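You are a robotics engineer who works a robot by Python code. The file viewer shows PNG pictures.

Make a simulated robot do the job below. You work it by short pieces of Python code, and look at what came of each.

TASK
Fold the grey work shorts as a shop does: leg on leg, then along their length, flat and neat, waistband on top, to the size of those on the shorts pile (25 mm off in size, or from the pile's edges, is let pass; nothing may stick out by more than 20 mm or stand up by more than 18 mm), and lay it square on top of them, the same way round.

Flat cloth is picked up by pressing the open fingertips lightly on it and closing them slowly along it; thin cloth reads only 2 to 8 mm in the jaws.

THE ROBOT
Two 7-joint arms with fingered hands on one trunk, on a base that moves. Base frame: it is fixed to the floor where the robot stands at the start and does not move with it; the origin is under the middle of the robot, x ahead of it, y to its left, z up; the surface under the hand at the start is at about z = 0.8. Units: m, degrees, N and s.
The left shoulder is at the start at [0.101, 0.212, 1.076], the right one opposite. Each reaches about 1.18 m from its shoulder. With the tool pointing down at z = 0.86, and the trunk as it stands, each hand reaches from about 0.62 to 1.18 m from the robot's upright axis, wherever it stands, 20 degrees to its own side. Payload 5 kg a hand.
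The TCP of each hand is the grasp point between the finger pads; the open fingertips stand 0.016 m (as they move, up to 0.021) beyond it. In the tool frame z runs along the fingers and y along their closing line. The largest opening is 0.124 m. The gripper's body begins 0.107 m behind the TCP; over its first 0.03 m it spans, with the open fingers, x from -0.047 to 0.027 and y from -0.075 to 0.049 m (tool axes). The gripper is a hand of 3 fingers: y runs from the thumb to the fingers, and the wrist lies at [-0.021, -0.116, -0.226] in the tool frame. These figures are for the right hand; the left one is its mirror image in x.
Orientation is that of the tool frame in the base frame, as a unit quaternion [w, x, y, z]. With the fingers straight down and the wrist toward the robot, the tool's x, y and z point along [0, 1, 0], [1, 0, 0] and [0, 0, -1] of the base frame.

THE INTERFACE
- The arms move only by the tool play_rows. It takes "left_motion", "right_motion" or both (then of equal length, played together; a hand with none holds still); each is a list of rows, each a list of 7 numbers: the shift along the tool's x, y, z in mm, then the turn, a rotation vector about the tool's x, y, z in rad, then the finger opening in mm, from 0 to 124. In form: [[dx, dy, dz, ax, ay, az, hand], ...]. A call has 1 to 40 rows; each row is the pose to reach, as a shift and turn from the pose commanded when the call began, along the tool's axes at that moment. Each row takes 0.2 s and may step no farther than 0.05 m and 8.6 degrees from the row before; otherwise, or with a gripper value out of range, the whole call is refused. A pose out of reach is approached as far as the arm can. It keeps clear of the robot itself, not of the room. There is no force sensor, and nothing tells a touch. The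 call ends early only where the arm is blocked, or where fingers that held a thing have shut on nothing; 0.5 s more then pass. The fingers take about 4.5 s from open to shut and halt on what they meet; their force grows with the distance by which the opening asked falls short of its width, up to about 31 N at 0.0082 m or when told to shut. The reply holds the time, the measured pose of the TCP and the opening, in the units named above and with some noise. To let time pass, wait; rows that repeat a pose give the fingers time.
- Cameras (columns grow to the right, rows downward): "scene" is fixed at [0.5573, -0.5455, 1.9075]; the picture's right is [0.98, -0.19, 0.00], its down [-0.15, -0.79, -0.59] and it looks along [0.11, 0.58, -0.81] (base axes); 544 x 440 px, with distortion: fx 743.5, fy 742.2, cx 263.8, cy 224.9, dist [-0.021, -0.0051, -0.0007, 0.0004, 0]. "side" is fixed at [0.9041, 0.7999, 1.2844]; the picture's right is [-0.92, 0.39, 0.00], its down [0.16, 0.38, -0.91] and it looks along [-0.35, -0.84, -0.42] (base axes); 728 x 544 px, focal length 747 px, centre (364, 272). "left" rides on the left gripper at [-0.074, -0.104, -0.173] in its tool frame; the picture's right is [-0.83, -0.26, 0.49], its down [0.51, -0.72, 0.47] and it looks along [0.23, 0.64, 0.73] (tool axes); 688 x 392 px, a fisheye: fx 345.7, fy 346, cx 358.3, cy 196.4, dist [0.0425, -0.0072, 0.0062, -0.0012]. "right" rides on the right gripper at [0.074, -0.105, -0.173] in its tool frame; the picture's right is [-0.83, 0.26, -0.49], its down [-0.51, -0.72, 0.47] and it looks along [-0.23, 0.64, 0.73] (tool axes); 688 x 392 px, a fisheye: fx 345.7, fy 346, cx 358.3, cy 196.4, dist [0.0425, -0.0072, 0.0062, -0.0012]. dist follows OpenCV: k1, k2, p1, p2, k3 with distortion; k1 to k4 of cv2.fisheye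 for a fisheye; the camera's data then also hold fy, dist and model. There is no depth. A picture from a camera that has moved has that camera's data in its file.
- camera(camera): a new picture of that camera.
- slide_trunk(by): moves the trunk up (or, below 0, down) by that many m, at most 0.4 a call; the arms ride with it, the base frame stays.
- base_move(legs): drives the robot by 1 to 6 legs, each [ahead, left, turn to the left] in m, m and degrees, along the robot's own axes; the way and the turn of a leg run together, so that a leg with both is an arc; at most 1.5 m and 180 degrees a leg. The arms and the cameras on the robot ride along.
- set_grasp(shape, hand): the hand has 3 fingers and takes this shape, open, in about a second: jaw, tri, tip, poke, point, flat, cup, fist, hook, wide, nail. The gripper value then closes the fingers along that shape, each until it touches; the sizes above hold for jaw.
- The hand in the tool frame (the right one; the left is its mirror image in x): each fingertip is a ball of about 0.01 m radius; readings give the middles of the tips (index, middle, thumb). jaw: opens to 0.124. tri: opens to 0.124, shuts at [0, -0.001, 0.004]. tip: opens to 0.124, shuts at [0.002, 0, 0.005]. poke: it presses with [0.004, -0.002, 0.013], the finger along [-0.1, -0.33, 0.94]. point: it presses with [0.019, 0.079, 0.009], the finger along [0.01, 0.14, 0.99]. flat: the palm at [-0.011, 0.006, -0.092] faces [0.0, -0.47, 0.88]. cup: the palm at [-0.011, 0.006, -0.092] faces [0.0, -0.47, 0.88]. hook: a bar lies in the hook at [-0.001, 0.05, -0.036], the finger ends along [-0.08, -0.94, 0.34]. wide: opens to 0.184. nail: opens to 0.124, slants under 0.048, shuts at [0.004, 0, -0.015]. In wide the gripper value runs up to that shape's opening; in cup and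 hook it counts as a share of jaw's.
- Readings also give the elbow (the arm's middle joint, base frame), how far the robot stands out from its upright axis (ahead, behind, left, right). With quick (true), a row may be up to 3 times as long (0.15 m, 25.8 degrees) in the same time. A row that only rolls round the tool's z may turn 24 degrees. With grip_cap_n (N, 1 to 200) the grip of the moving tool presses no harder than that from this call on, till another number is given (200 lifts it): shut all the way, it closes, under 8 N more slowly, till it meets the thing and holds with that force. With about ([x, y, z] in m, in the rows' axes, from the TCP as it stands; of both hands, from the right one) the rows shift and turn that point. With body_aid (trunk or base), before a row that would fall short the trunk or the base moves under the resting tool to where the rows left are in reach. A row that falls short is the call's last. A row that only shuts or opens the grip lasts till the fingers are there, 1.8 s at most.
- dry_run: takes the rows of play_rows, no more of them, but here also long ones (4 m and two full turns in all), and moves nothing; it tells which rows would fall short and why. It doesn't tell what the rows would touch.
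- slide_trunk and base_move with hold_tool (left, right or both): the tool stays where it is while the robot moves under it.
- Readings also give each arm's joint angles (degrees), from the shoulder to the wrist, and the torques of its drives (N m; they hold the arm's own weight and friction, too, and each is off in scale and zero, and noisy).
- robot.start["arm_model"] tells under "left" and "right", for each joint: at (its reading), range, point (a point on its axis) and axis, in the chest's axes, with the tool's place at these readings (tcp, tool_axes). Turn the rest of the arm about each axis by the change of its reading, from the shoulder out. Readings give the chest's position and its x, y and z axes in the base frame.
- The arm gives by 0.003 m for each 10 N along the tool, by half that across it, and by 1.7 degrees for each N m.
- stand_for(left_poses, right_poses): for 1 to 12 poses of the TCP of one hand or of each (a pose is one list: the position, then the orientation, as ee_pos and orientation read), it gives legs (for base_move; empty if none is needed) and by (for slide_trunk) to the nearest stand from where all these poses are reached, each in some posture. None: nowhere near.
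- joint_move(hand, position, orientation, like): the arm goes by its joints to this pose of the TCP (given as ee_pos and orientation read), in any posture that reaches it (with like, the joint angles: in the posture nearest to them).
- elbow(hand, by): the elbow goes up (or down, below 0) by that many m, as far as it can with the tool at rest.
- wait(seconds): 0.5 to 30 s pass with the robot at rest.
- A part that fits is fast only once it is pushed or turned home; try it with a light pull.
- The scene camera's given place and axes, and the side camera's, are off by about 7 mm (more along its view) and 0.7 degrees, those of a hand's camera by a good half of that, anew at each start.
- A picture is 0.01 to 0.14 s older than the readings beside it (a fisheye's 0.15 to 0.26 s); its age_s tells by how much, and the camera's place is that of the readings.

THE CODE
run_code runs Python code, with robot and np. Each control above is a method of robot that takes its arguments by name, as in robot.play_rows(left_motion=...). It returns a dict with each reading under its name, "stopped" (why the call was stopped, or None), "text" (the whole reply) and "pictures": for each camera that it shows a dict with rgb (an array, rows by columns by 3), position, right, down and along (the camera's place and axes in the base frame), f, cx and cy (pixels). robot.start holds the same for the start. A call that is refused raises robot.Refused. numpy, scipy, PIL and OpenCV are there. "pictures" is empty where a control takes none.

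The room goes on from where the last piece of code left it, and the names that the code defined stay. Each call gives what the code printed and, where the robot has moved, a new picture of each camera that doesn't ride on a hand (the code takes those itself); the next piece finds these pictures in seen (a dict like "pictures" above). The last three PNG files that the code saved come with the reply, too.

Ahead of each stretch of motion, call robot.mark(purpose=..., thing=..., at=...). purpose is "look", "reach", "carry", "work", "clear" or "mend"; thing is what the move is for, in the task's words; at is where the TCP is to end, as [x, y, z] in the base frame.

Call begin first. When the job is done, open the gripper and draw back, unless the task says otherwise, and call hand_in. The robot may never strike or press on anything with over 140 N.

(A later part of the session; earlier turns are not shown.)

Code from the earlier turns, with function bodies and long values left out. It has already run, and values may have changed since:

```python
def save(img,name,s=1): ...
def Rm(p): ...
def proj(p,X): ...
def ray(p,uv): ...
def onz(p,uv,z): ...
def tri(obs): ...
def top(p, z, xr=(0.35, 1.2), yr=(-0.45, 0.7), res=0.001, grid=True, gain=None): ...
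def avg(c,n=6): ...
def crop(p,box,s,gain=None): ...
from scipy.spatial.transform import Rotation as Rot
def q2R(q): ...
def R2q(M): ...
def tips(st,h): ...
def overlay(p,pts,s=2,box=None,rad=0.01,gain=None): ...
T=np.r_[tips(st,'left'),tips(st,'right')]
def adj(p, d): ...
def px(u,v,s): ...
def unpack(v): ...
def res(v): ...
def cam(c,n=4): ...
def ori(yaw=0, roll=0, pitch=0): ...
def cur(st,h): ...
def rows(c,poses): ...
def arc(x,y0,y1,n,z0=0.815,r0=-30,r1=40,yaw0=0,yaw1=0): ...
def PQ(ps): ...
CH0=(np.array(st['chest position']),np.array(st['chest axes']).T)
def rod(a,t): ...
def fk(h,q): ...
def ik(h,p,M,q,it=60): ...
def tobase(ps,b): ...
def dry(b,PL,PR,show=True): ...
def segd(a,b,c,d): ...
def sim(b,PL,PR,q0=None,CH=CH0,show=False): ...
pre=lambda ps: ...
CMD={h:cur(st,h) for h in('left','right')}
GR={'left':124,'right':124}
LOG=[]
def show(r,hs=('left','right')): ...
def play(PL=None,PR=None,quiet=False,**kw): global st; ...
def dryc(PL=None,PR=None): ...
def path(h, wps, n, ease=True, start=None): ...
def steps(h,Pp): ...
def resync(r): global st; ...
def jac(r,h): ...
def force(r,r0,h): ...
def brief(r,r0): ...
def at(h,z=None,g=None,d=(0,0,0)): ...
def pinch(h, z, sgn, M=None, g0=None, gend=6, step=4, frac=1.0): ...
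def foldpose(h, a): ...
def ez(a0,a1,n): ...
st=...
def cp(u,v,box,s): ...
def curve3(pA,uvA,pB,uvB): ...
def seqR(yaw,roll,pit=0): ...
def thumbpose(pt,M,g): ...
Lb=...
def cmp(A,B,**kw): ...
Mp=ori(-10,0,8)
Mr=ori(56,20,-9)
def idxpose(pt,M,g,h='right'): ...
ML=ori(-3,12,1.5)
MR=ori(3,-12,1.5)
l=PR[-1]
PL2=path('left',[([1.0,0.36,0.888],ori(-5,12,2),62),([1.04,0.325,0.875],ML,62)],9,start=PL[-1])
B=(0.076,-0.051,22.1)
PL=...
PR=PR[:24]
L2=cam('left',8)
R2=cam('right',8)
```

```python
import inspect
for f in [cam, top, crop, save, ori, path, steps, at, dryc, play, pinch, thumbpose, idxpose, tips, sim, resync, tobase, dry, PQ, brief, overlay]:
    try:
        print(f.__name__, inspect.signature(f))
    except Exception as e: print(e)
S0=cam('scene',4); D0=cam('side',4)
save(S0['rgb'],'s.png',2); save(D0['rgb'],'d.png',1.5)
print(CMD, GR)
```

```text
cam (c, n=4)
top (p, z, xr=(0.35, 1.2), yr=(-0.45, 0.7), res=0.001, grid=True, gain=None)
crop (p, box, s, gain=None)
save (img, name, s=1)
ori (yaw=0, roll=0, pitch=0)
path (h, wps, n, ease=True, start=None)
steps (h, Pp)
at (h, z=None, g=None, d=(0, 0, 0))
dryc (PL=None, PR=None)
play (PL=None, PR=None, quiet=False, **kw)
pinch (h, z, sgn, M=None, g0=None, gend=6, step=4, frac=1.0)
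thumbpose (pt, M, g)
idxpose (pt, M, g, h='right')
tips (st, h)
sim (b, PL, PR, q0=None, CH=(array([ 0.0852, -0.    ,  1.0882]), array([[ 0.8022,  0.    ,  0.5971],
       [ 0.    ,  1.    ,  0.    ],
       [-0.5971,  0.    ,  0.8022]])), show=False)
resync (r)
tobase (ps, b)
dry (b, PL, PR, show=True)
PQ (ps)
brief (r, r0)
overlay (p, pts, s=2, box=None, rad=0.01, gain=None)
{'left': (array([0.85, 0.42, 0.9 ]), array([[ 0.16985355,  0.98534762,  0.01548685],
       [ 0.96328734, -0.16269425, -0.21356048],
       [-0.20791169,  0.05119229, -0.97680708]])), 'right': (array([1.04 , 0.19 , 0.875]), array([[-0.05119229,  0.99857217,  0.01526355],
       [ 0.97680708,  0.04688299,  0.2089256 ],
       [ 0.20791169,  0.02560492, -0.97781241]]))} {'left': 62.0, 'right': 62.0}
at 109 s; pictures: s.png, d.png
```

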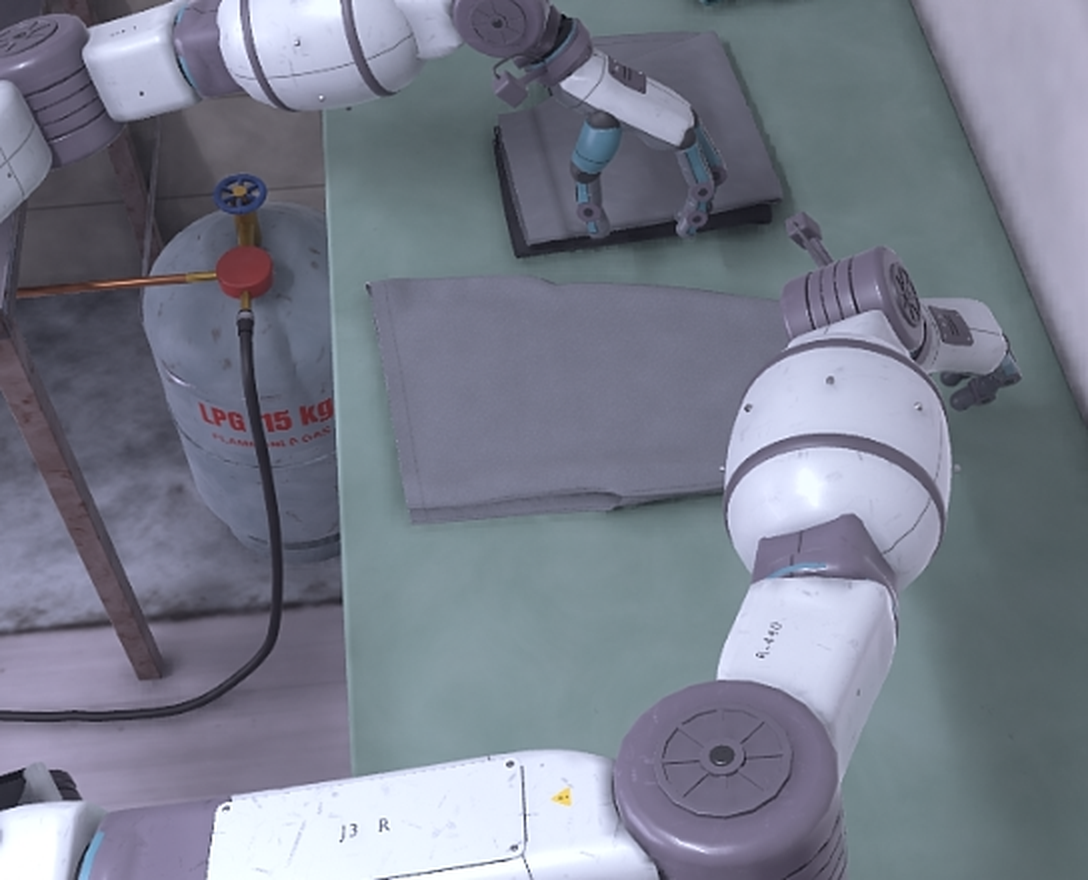

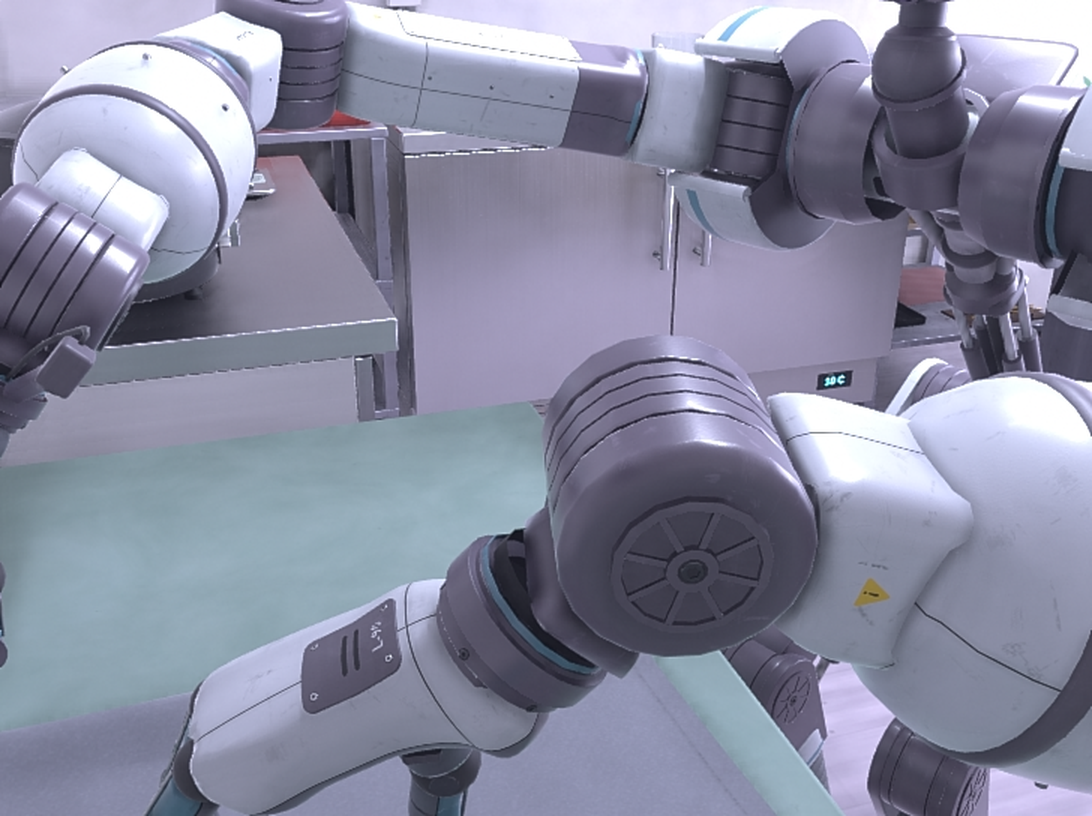

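```python
L0=cam('left',4); R0=cam('right',4)
save(crop(L0,(0,0,688,392),1.7),'l.png'); save(crop(R0,(0,0,688,392),1.7),'r.png')
print(st.keys() if hasattr(st,'keys') else st)
```

```text
dict_keys(['stopped', 'text', 'time', 'left_ee_pos', 'left_orientation', 'left_opening', 'left_shape', 'left_fingertips', 'left_joint angles', 'left_joint torques', 'left_elbow', 'right_ee_pos', 'right_orientation', 'right_opening', 'right_shape', 'right_fingertips', 'right_joint angles', 'right_joint torques', 'right_elbow', "left joints allow a turn about the tool's z of", "right joints allow a turn about the tool's z of", 'trunk travel left (down, up)', 'robot x, y, heading', 'stands out', 'chest position', 'chest axes', 'pictures'])
at 109 s; pictures: l.png, r.png
```

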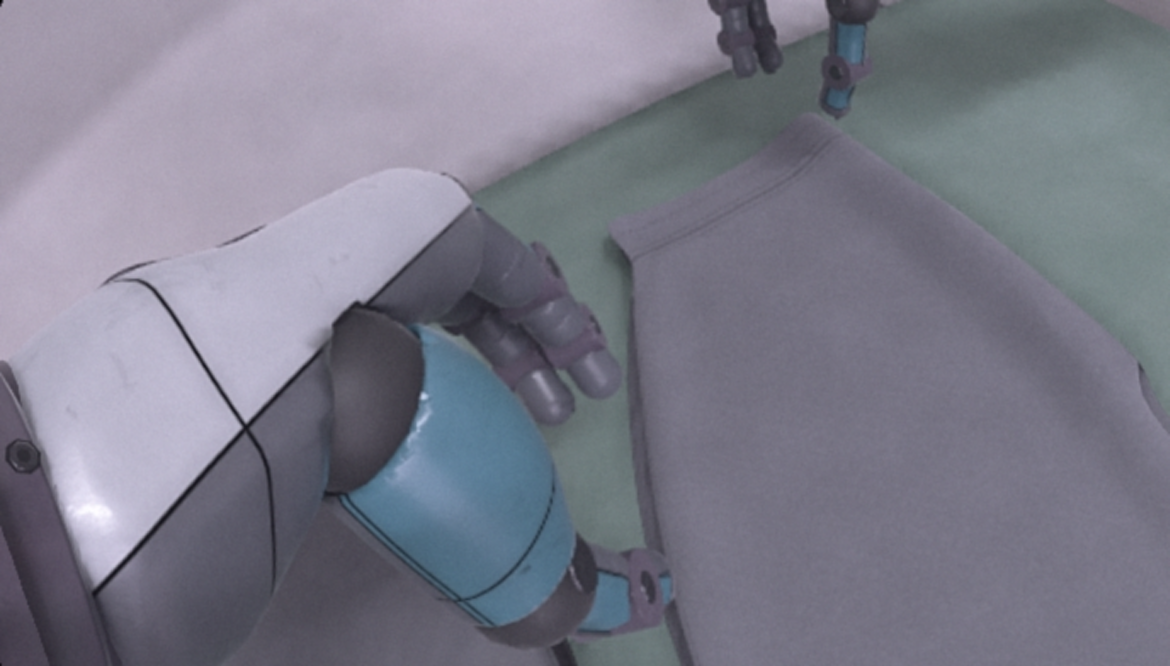

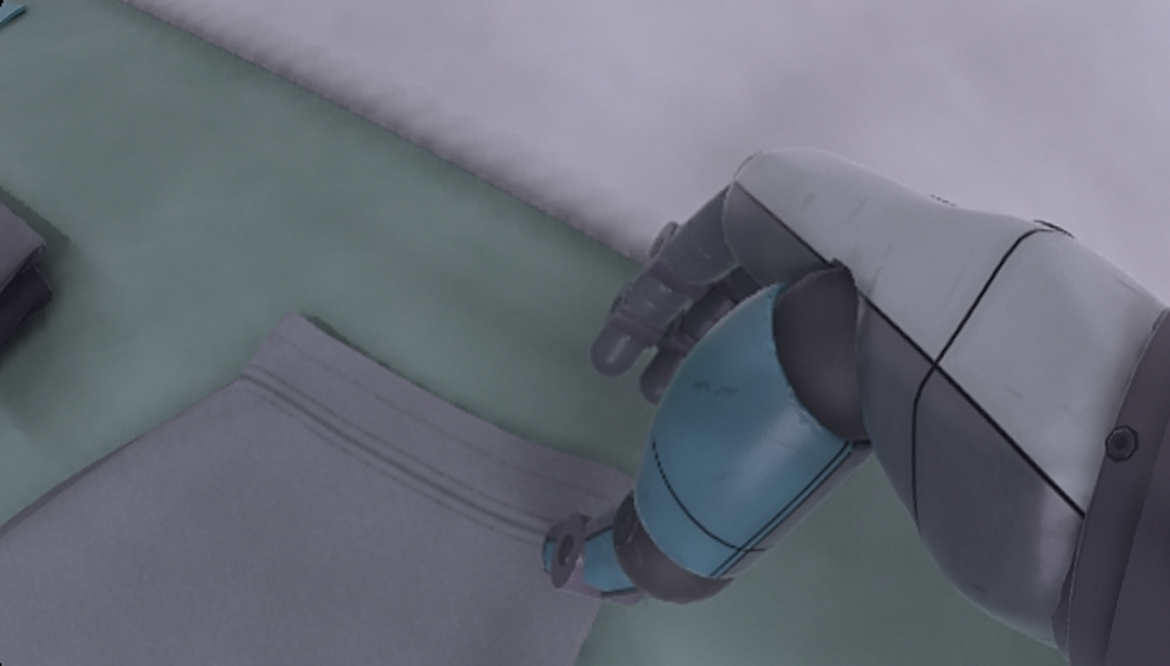

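```python
ML=ori(-3,12,1.5);MR=ori(3,-12,1.5)
PL=path('left',[((1.0,0.355,0.885),ori(-5,12,2),62),((1.038,0.327,0.865),ML,62),((1.042,0.323,0.842),ML,62)],9)
PR=path('right',[((1.042,0.195,0.842),MR,62)],9)
print(steps('left',PL),steps('right',PR))
print(dryc(PL,PR))
print(sim(B,PL,PR))
```

```text
(np.float64(0.035), np.float64(1.1)) (np.float64(0.005), np.float64(0.0))
dry: every row is in reach
True
Lerr 0.000 Lmarg 36 Rerr 0.000 Rmarg 41 dist 0.07
at 109 s; pictures: scene, side
```

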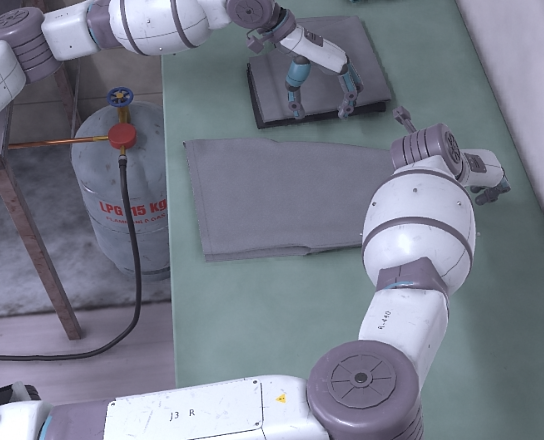

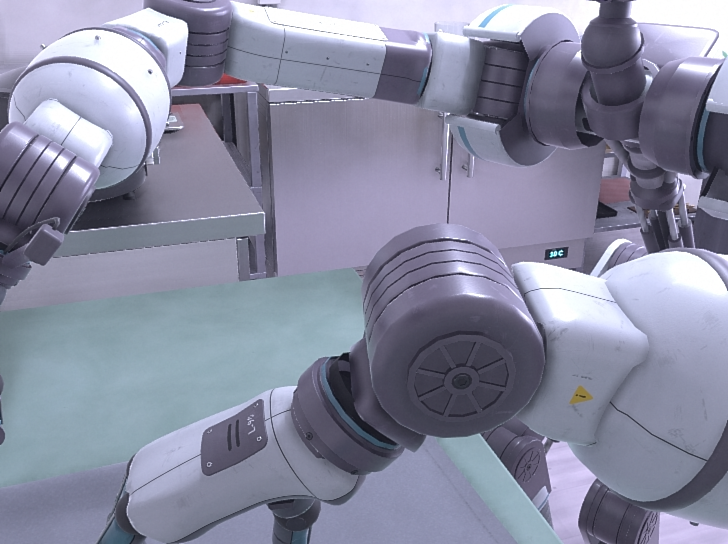

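```python
def Ry(a): return Rot.from_euler('y',-a,degrees=True).as_matrix()   # a>0: wrist leans back toward the robot
print((Ry(45)@ML)[:,2], (Ry(45)@ML)@[0.021,-0.116,-0.226])
def both(x,z,a,yl=0.323,yr=0.195,g=0):
    return ((x,yl,z),Ry(a)@ML,g),((x,yr,z),Ry(a)@MR,g)
W=[both(1.02,0.82,0),both(1.0,0.9,5),both(0.97,1.0,10),both(0.93,1.06,20),both(0.85,1.03,30),both(0.75,0.94,40),both(0.66,0.85,45),both(0.64,0.835,45),both(0.58,0.87,45)]
print(sim(B,PL+[w[0] for w in W],PR+[w[1] for w in W],show=True))
```

```text
[ 0.70221075 -0.2089256  -0.68062483] [-0.23465917  0.07316856  0.06748655]
0 L e0.000 m48 j6 [0.33 0.59 0.99] R e0.000 m41 j1 [ 0.72 -0.28  1.09] d 0.23
1 L e0.000 m48 j6 [0.36 0.57 0.98] R e0.000 m42 j1 [ 0.72 -0.28  1.09] d 0.21
2 L e0.000 m48 j6 [0.38 0.55 0.98] R e0.000 m42 j5 [ 0.72 -0.28  1.08] d 0.20
3 L e0.000 m48 j6 [0.41 0.53 0.98] R e0.000 m42 j5 [ 0.72 -0.28  1.08] d 0.17
4 L e0.000 m47 j2 [0.44 0.5  0.99] R e0.000 m41 j5 [ 0.72 -0.28  1.08] d 0.14
5 L e0.000 m43 j2 [0.46 0.48 0.99] R e0.000 m41 j5 [ 0.72 -0.28  1.08] d 0.11
6 L e0.000 m38 j2 [0.48 0.45 0.99] R e0.000 m41 j5 [ 0.72 -0.27  1.08] d 0.08
7 L e0.000 m37 j2 [0.49 0.44 0.99] R e0.000 m41 j5 [ 0.72 -0.27  1.07] d 0.07
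8 L e0.000 m36 j2 [0.49 0.43 0.98] R e0.000 m41 j5 [ 0.72 -0.27  1.07] d 0.07
9 L e0.000 m40 j2 [0.47 0.45 0.96] R e0.000 m38 j5 [ 0.72 -0.28  1.06] d 0.07
10 L e0.000 m44 j2 [0.45 0.49 0.98] R e0.000 m36 j5 [ 0.72 -0.3   1.1 ] d 0.07
11 L e0.000 m49 j2 [0.43 0.52 1.01] R e0.000 m35 j1 [ 0.72 -0.31  1.14] d 0.07
12 L e0.000 m53 j6 [0.39 0.55 1.01] R e0.000 m28 j5 [ 0.71 -0.32  1.16] d 0.07
13 L e0.000 m35 j4 [0.3  0.6  0.95] R e0.000 m16 j5 [ 0.71 -0.32  1.17] d 0.07
14 L e0.000 m18 j4 [0.17 0.62 0.88] R e0.000 m6 j5 [ 0.7  -0.23  1.23] d 0.07
15 L e0.000 m10 j4 [0.04 0.6  0.85] R e0.000 m3 j6 [ 0.63 -0.01  1.29] d 0.07
16 L e0.000 m9 j4 [0.01 0.59 0.84] R e0.000 m2 j6 [0.62 0.02 1.28] d 0.07
17 L e0.015 m2 j4 [-0.04  0.6   0.89] R e0.000 m2 j6 [0.56 0.07 1.32] d 0.07
Lerr 0.015 Lmarg 2 Rerr 0.000 Rmarg 2 dist 0.07
at 109 s; pictures: none, as the robot has not moved
```

```python
for k in ['trunk travel left (down, up)','robot x, y, heading','stands out','chest position','chest axes','left_joint angles','right_joint angles']: print(k,st[k])
for h in ('left','right'): print(h,[j['range'] for j in robot.start['arm_model'][h]['joints']] if 'joints' in robot.start['arm_model'][h] else robot.start['arm_model'][h])
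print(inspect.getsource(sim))
for xe in (0.54,0.64,0.75):
    w=[both(xe+0.22,1.03,30),both(xe+0.1,0.93,40),both(xe,0.835,45),both(xe-0.05,0.87,45)]
    r=robot.stand_for(left_poses=[PQ(a[0]) for a in w],right_poses=[PQ(a[1]) for a in w]);print(xe,r['text'])
```

```text
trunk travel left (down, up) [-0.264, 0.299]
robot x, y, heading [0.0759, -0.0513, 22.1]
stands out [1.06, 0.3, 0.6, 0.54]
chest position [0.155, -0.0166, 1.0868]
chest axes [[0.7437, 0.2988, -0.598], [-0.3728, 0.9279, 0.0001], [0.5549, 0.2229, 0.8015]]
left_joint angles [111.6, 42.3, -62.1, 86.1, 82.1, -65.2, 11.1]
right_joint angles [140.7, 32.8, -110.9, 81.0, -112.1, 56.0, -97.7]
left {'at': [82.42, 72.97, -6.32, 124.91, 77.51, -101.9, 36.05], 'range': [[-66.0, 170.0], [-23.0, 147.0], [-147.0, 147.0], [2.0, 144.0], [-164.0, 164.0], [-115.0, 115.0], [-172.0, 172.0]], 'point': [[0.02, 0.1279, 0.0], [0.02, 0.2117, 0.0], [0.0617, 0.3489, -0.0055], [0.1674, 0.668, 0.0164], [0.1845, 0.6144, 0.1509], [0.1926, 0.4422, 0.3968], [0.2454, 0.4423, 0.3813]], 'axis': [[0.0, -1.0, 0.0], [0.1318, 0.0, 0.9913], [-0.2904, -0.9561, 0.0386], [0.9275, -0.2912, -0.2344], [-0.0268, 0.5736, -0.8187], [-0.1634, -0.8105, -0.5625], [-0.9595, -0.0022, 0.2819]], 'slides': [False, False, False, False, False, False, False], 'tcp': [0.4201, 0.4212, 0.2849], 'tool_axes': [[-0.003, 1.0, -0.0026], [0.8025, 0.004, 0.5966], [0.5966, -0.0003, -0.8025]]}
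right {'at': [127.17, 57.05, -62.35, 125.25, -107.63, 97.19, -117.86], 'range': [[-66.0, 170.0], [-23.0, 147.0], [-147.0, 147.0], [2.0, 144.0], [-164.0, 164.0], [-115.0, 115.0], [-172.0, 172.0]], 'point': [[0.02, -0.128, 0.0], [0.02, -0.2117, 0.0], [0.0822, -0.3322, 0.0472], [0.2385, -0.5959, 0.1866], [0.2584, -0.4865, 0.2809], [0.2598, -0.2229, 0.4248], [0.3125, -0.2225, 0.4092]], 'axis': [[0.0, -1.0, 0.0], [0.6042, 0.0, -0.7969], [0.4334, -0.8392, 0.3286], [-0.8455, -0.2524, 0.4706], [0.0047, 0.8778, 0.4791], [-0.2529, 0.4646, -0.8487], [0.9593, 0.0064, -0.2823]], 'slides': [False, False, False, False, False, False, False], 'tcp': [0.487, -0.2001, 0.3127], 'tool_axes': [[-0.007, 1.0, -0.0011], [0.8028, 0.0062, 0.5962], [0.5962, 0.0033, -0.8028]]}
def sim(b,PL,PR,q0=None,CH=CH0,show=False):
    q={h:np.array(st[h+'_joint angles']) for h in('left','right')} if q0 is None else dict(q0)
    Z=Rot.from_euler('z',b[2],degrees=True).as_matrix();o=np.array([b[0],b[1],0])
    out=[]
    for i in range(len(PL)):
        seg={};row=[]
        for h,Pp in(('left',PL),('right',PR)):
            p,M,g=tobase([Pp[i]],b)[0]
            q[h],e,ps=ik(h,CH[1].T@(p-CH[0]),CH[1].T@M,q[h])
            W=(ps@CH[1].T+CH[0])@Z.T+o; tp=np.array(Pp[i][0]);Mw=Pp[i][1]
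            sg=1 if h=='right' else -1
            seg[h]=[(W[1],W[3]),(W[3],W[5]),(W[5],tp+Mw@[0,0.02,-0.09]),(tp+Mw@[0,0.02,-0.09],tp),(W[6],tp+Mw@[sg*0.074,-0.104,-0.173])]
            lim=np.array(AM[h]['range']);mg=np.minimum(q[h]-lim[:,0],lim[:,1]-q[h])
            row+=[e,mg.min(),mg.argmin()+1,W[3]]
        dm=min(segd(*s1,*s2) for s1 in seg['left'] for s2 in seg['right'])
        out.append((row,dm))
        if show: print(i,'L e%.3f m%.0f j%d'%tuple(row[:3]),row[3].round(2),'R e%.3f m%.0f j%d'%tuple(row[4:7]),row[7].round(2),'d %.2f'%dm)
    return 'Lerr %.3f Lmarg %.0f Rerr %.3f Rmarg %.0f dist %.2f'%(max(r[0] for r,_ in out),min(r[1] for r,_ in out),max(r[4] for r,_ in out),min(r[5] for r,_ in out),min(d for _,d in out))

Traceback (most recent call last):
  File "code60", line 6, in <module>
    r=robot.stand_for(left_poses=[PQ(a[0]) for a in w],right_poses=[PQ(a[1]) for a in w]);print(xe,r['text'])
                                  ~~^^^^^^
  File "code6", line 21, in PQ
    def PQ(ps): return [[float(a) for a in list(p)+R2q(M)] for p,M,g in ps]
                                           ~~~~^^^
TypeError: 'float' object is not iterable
at 109 s; pictures: none, as the robot has not moved
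```

```python
for xe in (0.54,0.64,0.75):
    w=[both(xe+0.22,1.03,30),both(xe+0.1,0.93,40),both(xe,0.835,45),both(xe-0.05,0.87,45)]
    r=robot.stand_for(left_poses=PQ([a[0] for a in w]),right_poses=PQ([a[1] for a in w]));print(xe,r['text'])
for xe in (0.54,0.64,0.72):
  for b in [B,(-0.04,-0.05,22),(-0.15,-0.05,22),(-0.05,0.05,15),(-0.15,0.05,15)]:
    w=[both(xe+0.27,1.05,20),both(xe+0.22,1.03,30),both(xe+0.1,0.93,35),both(xe,0.835,40),both(xe-0.04,0.87,40)]
    print(xe,b,sim(b,[a[0] for a in w],[a[1] for a in w]))
print([ (l['text'][:160]) for l in LOG if 'trunk' in l['text'][:200]][:5])
print(robot.start['chest position'],robot.start['chest axes'])
```

```text
0.54 legs: []
by: 0.1
0.64 legs: []
by: 0.0
0.75 legs: []
by: 0.0
0.54 (0.076, -0.051, 22.1) Lerr 0.120 Lmarg 2 Rerr 0.021 Rmarg 2 dist 0.07
0.54 (-0.04, -0.05, 22) Lerr 0.000 Lmarg 4 Rerr 0.000 Rmarg 3 dist 0.07
0.54 (-0.15, -0.05, 22) Lerr 0.000 Lmarg 17 Rerr 0.001 Rmarg 2 dist 0.07
0.54 (-0.05, 0.05, 15) Lerr 0.078 Lmarg 2 Rerr 0.060 Rmarg 2 dist 0.07
0.54 (-0.15, 0.05, 15) Lerr 0.000 Lmarg 8 Rerr 0.016 Rmarg 2 dist 0.07
0.64 (0.076, -0.051, 22.1) Lerr 0.000 Lmarg 3 Rerr 0.000 Rmarg 2 dist 0.07
0.64 (-0.04, -0.05, 22) Lerr 0.000 Lmarg 16 Rerr 0.000 Rmarg 2 dist 0.07
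0.64 (-0.15, -0.05, 22) Lerr 0.000 Lmarg 29 Rerr 0.016 Rmarg 2 dist 0.07
0.64 (-0.05, 0.05, 15) Lerr 0.000 Lmarg 8 Rerr 0.016 Rmarg 2 dist 0.07
0.64 (-0.15, 0.05, 15) Lerr 0.000 Lmarg 22 Rerr 0.041 Rmarg 2 dist 0.07
0.72 (0.076, -0.051, 22.1) Lerr 0.000 Lmarg 11 Rerr 0.000 Rmarg 4 dist 0.07
0.72 (-0.04, -0.05, 22) Lerr 0.000 Lmarg 26 Rerr 0.011 Rmarg 2 dist 0.07
0.72 (-0.15, -0.05, 22) Lerr 1.304 Lmarg 2 Rerr 0.028 Rmarg 2 dist 0.07
0.72 (-0.05, 0.05, 15) Lerr 0.000 Lmarg 19 Rerr 0.033 Rmarg 2 dist 0.07
0.72 (-0.15, 0.05, 15) Lerr 1.240 Lmarg 2 Rerr 0.064 Rmarg 2 dist 0.07
[]
[0.0852, -0.0, 1.0882] [[0.8022, 0.0, -0.5971], [0.0, 1.0, 0.0], [0.5971, 0.0, 0.8022]]
at 109 s; pictures: scene, side
```

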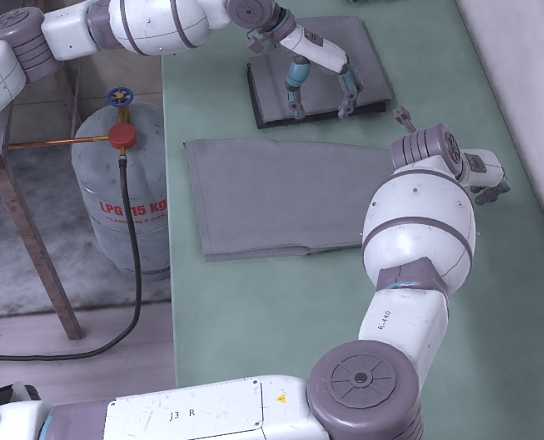

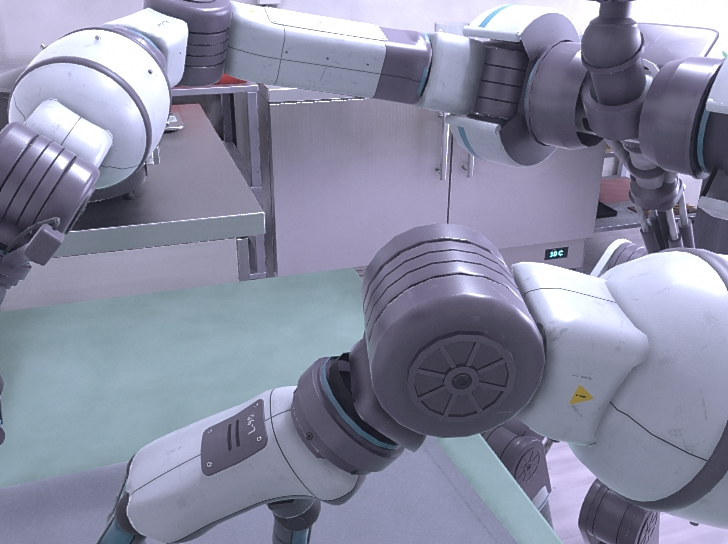

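```python
def qtrace(b,h,Pp,q0=None,CH=CH0):
    q=np.array(st[h+'_joint angles']) if q0 is None else np.array(q0)
    Z=Rot.from_euler('z',b[2],degrees=True).as_matrix();o=np.array([b[0],b[1],0])
    for ps_ in Pp:
        p,M,g=tobase([ps_],b)[0]
        q,e,ps=ik(h,CH[1].T@(p-CH[0]),CH[1].T@M,q)
        W=(ps@CH[1].T+CH[0])@Z.T+o
        print(np.round(ps_[0],2),'e%.3f'%e,q.round(0),'elb',W[3].round(2),'wr',W[5].round(2))
    return q
for xe in (0.64,0.75):
    W=[both(1.02,0.82,0),both(1.0,0.9,5),both(0.5*(xe+0.3+1.0),1.0,10),both(xe+0.27,1.05,20),both(xe+0.22,1.03,25),both(xe+0.1,0.93,32),both(xe,0.835,40),both(xe-0.04,0.87,40)]
    print(xe); qtrace(B,'right',[w[1] for w in W]); qtrace(B,'left',PL[::3]+[w[0] for w in W])
    print(dryc([PL[-1]]+[w[0] for w in W],[PR[-1]]+[w[1] for w in W]))
```

```text
0.64
[1.02 0.2  0.82] e0.000 [ 126.   35.  -94.   84. -125.   63.  -98.] elb [ 0.72 -0.28  1.07] wr [0.9  0.12 1.03]
[1.  0.2 0.9] e0.000 [ 130.   37.  -91.   91. -128.   69.  -96.] elb [ 0.72 -0.3   1.1 ] wr [0.86 0.12 1.1 ]
[0.97 0.2  1.  ] e0.000 [ 135.   38.  -88.   97. -128.   76.  -95.] elb [ 0.72 -0.31  1.14] wr [0.82 0.12 1.19]
[0.91 0.2  1.05] e0.000 [ 139.   39.  -89.  109. -136.   83.  -88.] elb [ 0.71 -0.32  1.16] wr [0.73 0.12 1.21]
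[0.86 0.2  1.03] e0.000 [ 140.   39.  -93.  118. -142.   88.  -80.] elb [ 0.71 -0.32  1.17] wr [0.66 0.12 1.17]
[0.74 0.2  0.93] e0.000 [ 145.   30. -113.  133. -152.  100.  -55.] elb [ 0.71 -0.25  1.2 ] wr [0.53 0.12 1.05]
[0.64 0.2  0.84] e0.000 [ 154.   -1. -137.  138. -144.  110.  -15.] elb [ 0.64 -0.02  1.27] wr [0.41 0.12 0.92]
[0.6  0.2  0.87] e0.000 [ 159.   -3. -132.  142. -135.  112.  -13.] elb [ 0.61 -0.    1.31] wr [0.37 0.12 0.96]
[0.87 0.42 0.9 ] e0.000 [110.  40. -60.  83.  80. -67.  11.] elb [0.33 0.59 0.99] wr [0.75 0.5  1.11]
[0.95 0.38 0.89] e0.000 [113.  29. -60.  70.  75. -66.  10.] elb [0.41 0.53 0.99] wr [0.83 0.46 1.11]
[1.03 0.33 0.87] e0.000 [115.  16. -60.  54.  70. -64.  10.] elb [0.48 0.45 1.  ] wr [0.91 0.41 1.09]
[1.02 0.32 0.82] e0.000 [110.  17. -60.  58.  67. -61.  12.] elb [0.47 0.46 0.96] wr [0.9  0.4  1.03]
[1.   0.32 0.9 ] e0.000 [112.  22. -59.  68.  66. -63.  18.] elb [0.45 0.49 0.98] wr [0.86 0.4  1.1 ]
[0.97 0.32 1.  ] e0.000 [116.  26. -56.  77.  66. -66.  22.] elb [0.43 0.52 1.01] wr [0.82 0.4  1.19]
[0.91 0.32 1.05] e0.000 [113.  34. -53.  93.  62. -62.  29.] elb [0.37 0.56 1.  ] wr [0.73 0.4  1.21]
[0.86 0.32 1.03] e0.000 [107.  41. -51. 105.  57. -58.  34.] elb [0.32 0.59 0.97] wr [0.66 0.4  1.17]
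[0.74 0.32 0.93] e0.000 [ 88.  55. -47. 125.  42. -46.  44.] elb [0.17 0.63 0.91] wr [0.53 0.4  1.05]
[0.64 0.32 0.84] e0.000 [ 58.  65. -37. 136.  14. -29.  59.] elb [0.03 0.62 0.88] wr [0.41 0.4  0.92]
[0.6  0.32 0.87] e0.000 [ 54.  71. -31. 141.  15. -30.  63.] elb [-0.    0.63  0.92] wr [0.37 0.4  0.96]
dry: every row is in reach
True
0.75
[1.02 0.2  0.82] e0.000 [ 126.   35.  -94.   84. -125.   63.  -98.] elb [ 0.72 -0.28  1.07] wr [0.9  0.12 1.03]
[1.  0.2 0.9] e0.000 [ 130.   37.  -91.   91. -128.   69.  -96.] elb [ 0.72 -0.3   1.1 ] wr [0.86 0.12 1.1 ]
[1.02 0.2  1.  ] e0.000 [ 135.   36.  -89.   88. -127.   72. -101.] elb [ 0.72 -0.29  1.14] wr [0.87 0.12 1.19]
[1.02 0.2  1.05] e0.000 [ 138.   37.  -89.   93. -136.   73.  -97.] elb [ 0.71 -0.3   1.15] wr [0.84 0.12 1.21]
[0.97 0.2  1.03] e0.000 [ 137.   39.  -92.  103. -144.   77.  -89.] elb [ 0.71 -0.32  1.15] wr [0.77 0.12 1.17]
[0.85 0.2  0.93] e0.000 [ 138.   37. -107.  122. -158.   89.  -68.] elb [ 0.71 -0.3   1.14] wr [0.64 0.12 1.05]
[0.75 0.2  0.84] e0.000 [ 147.   18. -134.  130. -161.  103.  -36.] elb [ 0.71 -0.16  1.22] wr [0.52 0.12 0.92]
[0.71 0.2  0.87] e0.000 [ 151.   15. -132.  135. -155.  106.  -33.] elb [ 0.69 -0.14  1.25] wr [0.48 0.12 0.96]
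[0.87 0.42 0.9 ] e0.000 [110.  40. -60.  83.  80. -67.  11.] elb [0.33 0.59 0.99] wr [0.75 0.5  1.11]
[0.95 0.38 0.89] e0.000 [113.  29. -60.  70.  75. -66.  10.] elb [0.41 0.53 0.99] wr [0.83 0.46 1.11]
[1.03 0.33 0.87] e0.000 [115.  16. -60.  54.  70. -64.  10.] elb [0.48 0.45 1.  ] wr [0.91 0.41 1.09]
[1.02 0.32 0.82] e0.000 [110.  17. -60.  58.  67. -61.  12.] elb [0.47 0.46 0.96] wr [0.9  0.4  1.03]
[1.   0.32 0.9 ] e0.000 [112.  22. -59.  68.  66. -63.  18.] elb [0.45 0.49 0.98] wr [0.86 0.4  1.1 ]
[1.02 0.32 1.  ] e0.000 [118.  19. -56.  64.  66. -64.  16.] elb [0.47 0.47 1.02] wr [0.87 0.4  1.19]
[1.02 0.32 1.05] e0.000 [116.  22. -52.  72.  62. -59.  18.] elb [0.45 0.49 1.01] wr [0.84 0.4  1.21]
[0.97 0.32 1.03] e0.000 [110.  29. -50.  86.  57. -56.  24.] elb [0.4  0.53 0.97] wr [0.77 0.4  1.17]
[0.85 0.32 0.93] e0.000 [ 92.  43. -48. 110.  44. -46.  35.] elb [0.27 0.58 0.88] wr [0.64 0.4  1.05]
[0.75 0.32 0.84] e0.000 [ 69.  51. -41. 123.  25. -32.  43.] elb [0.14 0.59 0.82] wr [0.52 0.4  0.92]
[0.71 0.32 0.87] e0.000 [ 68.  56. -38. 129.  27. -35.  46.] elb [0.11 0.6  0.85] wr [0.48 0.4  0.96]
dry: every row is in reach
True
at 109 s; pictures: scene, side
```

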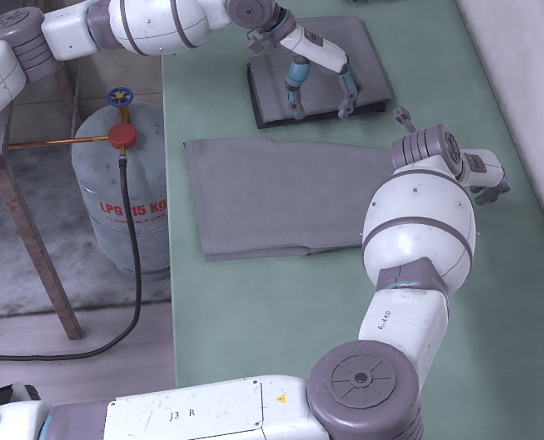

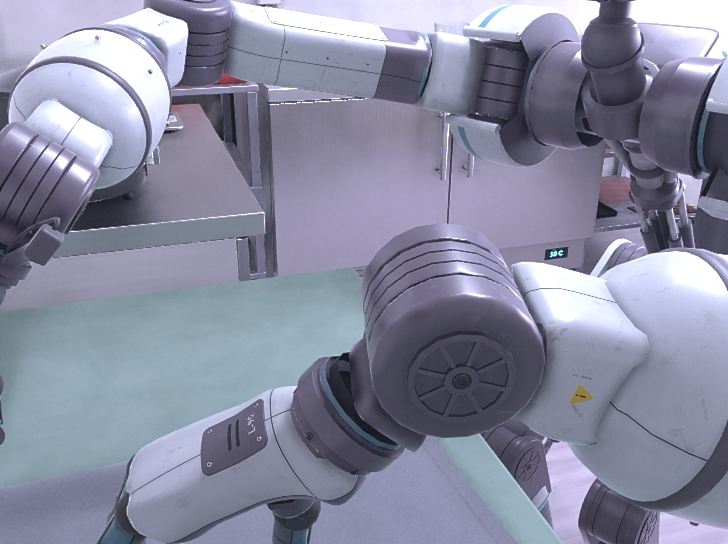

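```python
T=top(S0,0.803,(0.5,1.15),(0.1,0.85),0.0007,gain=1.3);save(T,'t.png')
print(st['left_elbow'],st['right_elbow'])
```

```text
Traceback (most recent call last):
  File "code63", line 1, in <module>
    T=top(S0,0.803,(0.5,1.15),(0.1,0.85),0.0007,gain=1.3);save(T,'t.png')
  File "code2", line 46, in top
    if gain: im=np.clip((im.astype(float)-gain[0])*gain[1],0,255).astype(np.uint8)
                                          ~~~~^^^
TypeError: 'float' object is not subscriptable
at 109 s; pictures: none, as the robot has not moved
```

```python
T=top(S0,0.803,(0.5,1.15),(0.1,0.85),0.0007,gain=(40,1.8));save(T,'t.png')
print(st['left_elbow'],st['right_elbow'])
```

```text
[0.3187, 0.6, 0.994] [0.7161, -0.268, 1.1642]
at 109 s; pictures: t.png
```

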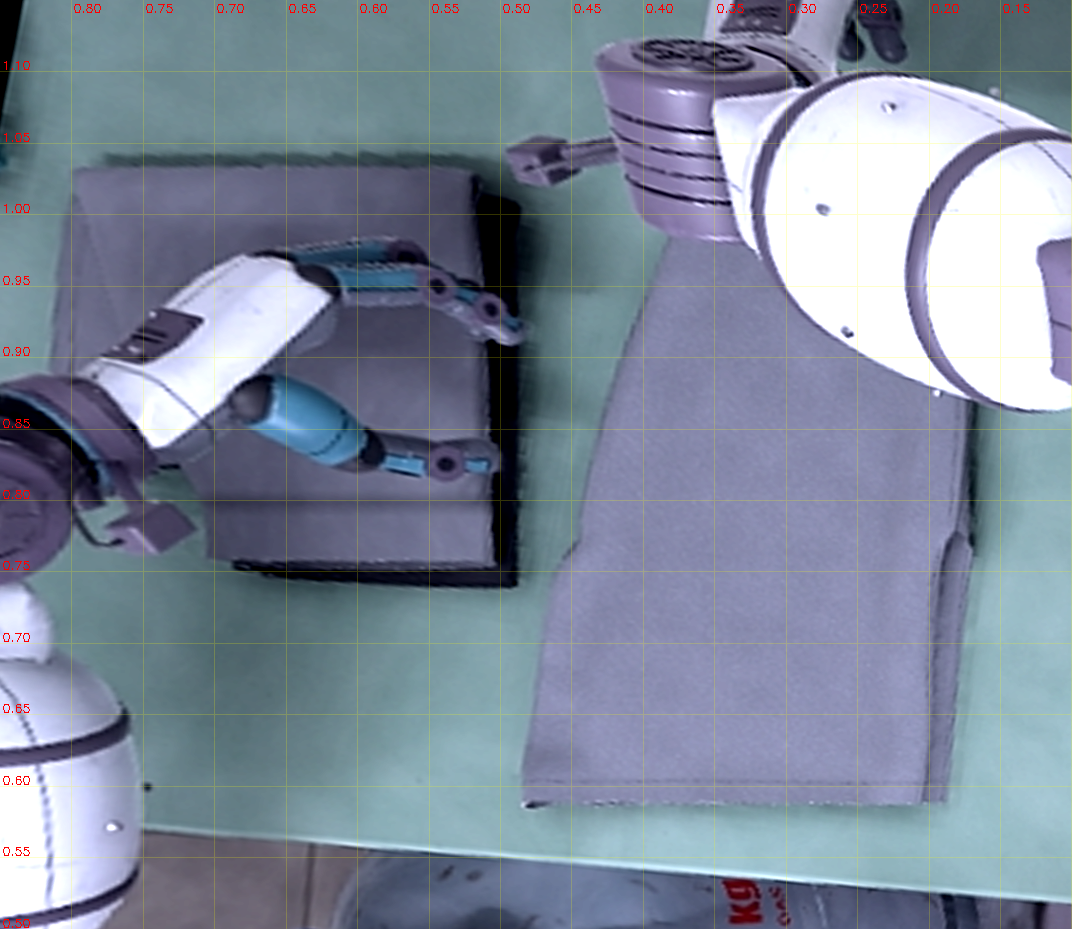

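```python
robot.mark(purpose='reach',thing='waistband of the grey work shorts',at=[1.042,0.323,0.817])
r=play(PL,PR);r_free=r
L1=cam('left',4);R1=cam('right',4)
def tipsof(h): return np.array(st[h+'_fingertips'])
def under(h,z=0.8105): 
    t=tipsof(h).copy();t[:,2]=z;return t
save(overlay(L1,under('left'),2.4,(130,20,560,392),gain=(30,1.8)),'l.png');save(overlay(R1,under('right'),2.4,(130,20,560,392),gain=(30,1.8)),'r.png')
```

```text
t 111.2 stopped None base [0.0759, -0.0512, 22.1] chest [0.155, -0.0166, 1.0873]
left [1.0424 0.3226 0.8423] err mm [ 0.4 -0.4  0.3] deg [ 0.   0.  -0.1] open 0.0612 elbow [0.4882, 0.4461, 1.0028]
   tips [[-0.0077, 0.0399, 0.0051], [0.0146, 0.0408, 0.004], [0.0002, -0.0423, 0.0034]] q [116.2, 15.2, -67.8, 51.5, 74.9, -58.8, 10.9] tau [54.08, 2.18, 15.89, 4.43, 0.31, 1.23, -0.2]
right [1.0418 0.1949 0.8427] err mm [-0.2 -0.1  0.7] deg [-0.1 -0.  -0.1] open 0.0603 elbow [0.7199, -0.2609, 1.1479]
   tips [[0.0094, 0.0401, 0.0048], [-0.0166, 0.0396, 0.0057], [0.0004, -0.0411, 0.0036]] q [138.4, 32.0, -111.5, 80.1, -114.2, 54.4, -96.1] tau [59.8, 1.78, 16.6, -2.38, -0.68, -0.12, -0.09]
at 111 s; pictures: scene, side, l.png, r.png
```

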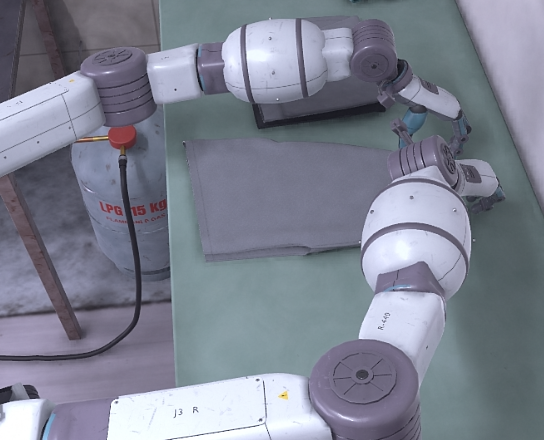

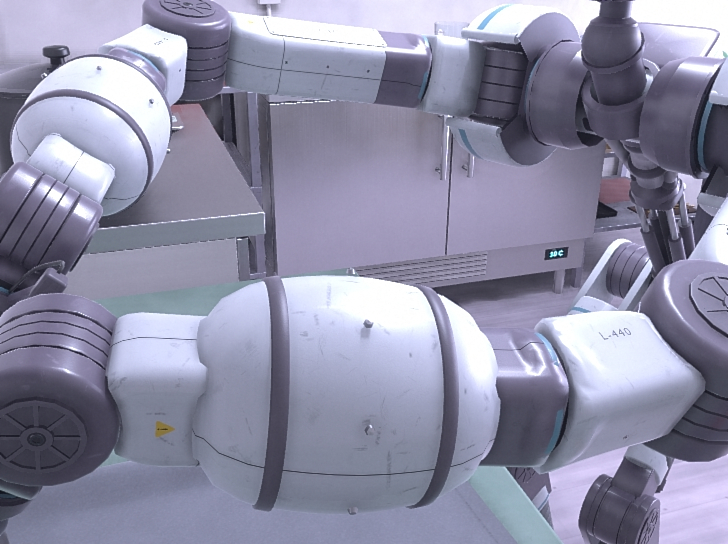

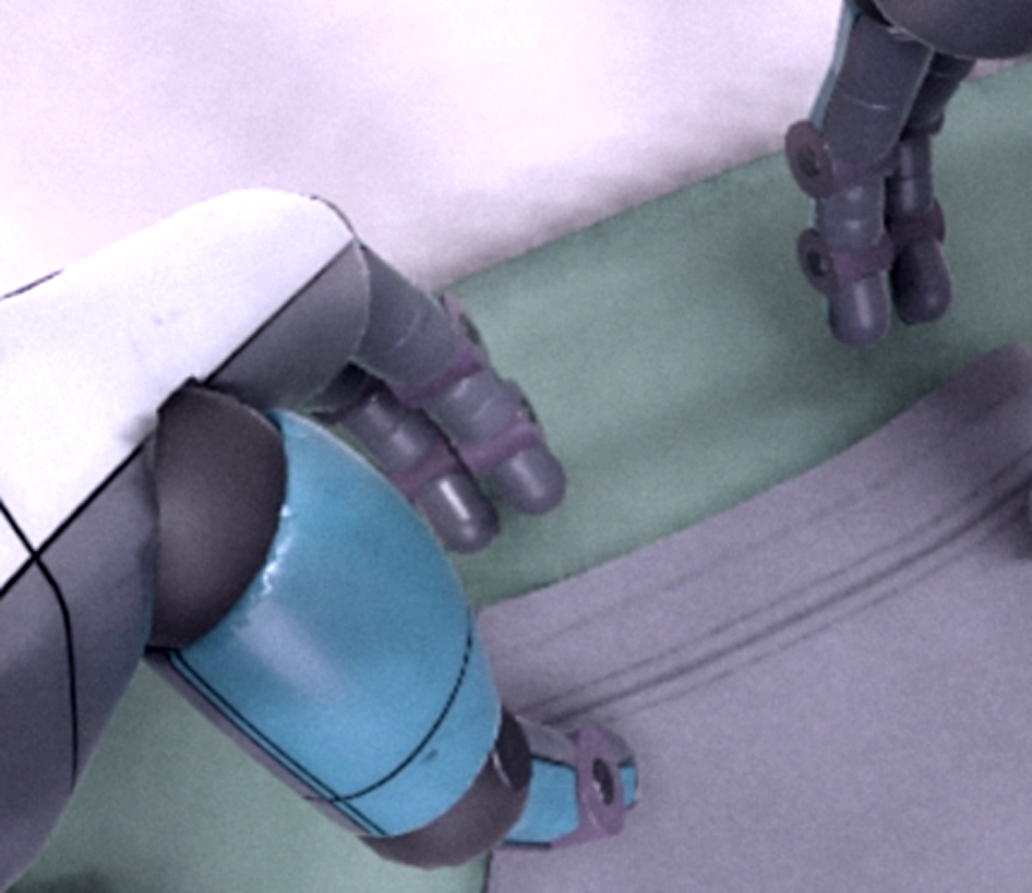

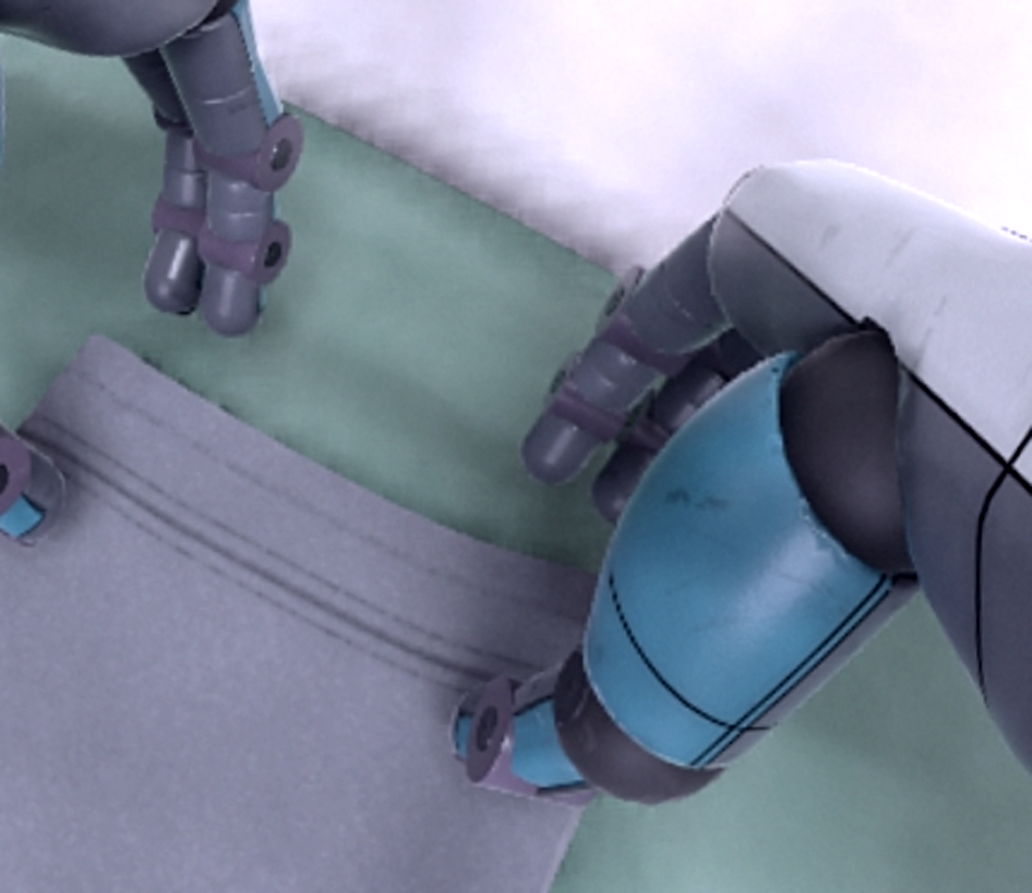

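```python
ML=ori(-3,12,0.7);MR=ori(3,-12,1.2)
PL=[((1.041,0.322,z),ML,62) for z in (0.83,0.821,0.8155)]
PR=[((1.041,0.195,z),MR,62) for z in (0.83,0.821,0.8155)]
r=play(PL,PR,quiet=True);brief(r,r_free);print(r['left_fingertips'],r['right_fingertips'])
L1=cam('left',4);R1=cam('right',4)
save(crop(L1,(200,60,620,392),2.4,gain=(30,1.8)),'l.png');save(crop(R1,(70,60,490,392),2.4,gain=(30,1.8)),'r.png')
```

```text
left [1.0407 0.3218 0.8207] err [-0.3 -0.2  5.2] F [-0.5  0.3  7.7] open 0.0614 tipz [0.0051, 0.004, 0.0026] tau [47.35, 2.31, 11.85, 3.14, -0.04, 0.4, -0.38]
right [1.0403 0.1947 0.8192] err [-0.7 -0.3  3.7] F [-1.3  0.1  4.4] open 0.0603 tipz [0.0048, 0.0057, 0.0032] tau [56.32, 2.45, 14.09, -2.66, -0.46, 0.23, -0.08]
[[-0.0077, 0.0399, 0.0051], [0.0146, 0.0408, 0.004], [-0.0005, -0.0418, 0.0026]] [[0.0094, 0.0401, 0.0048], [-0.0166, 0.0396, 0.0057], [-0.0004, -0.0405, 0.0032]]
at 112 s; pictures: scene, side, l.png, r.png
```

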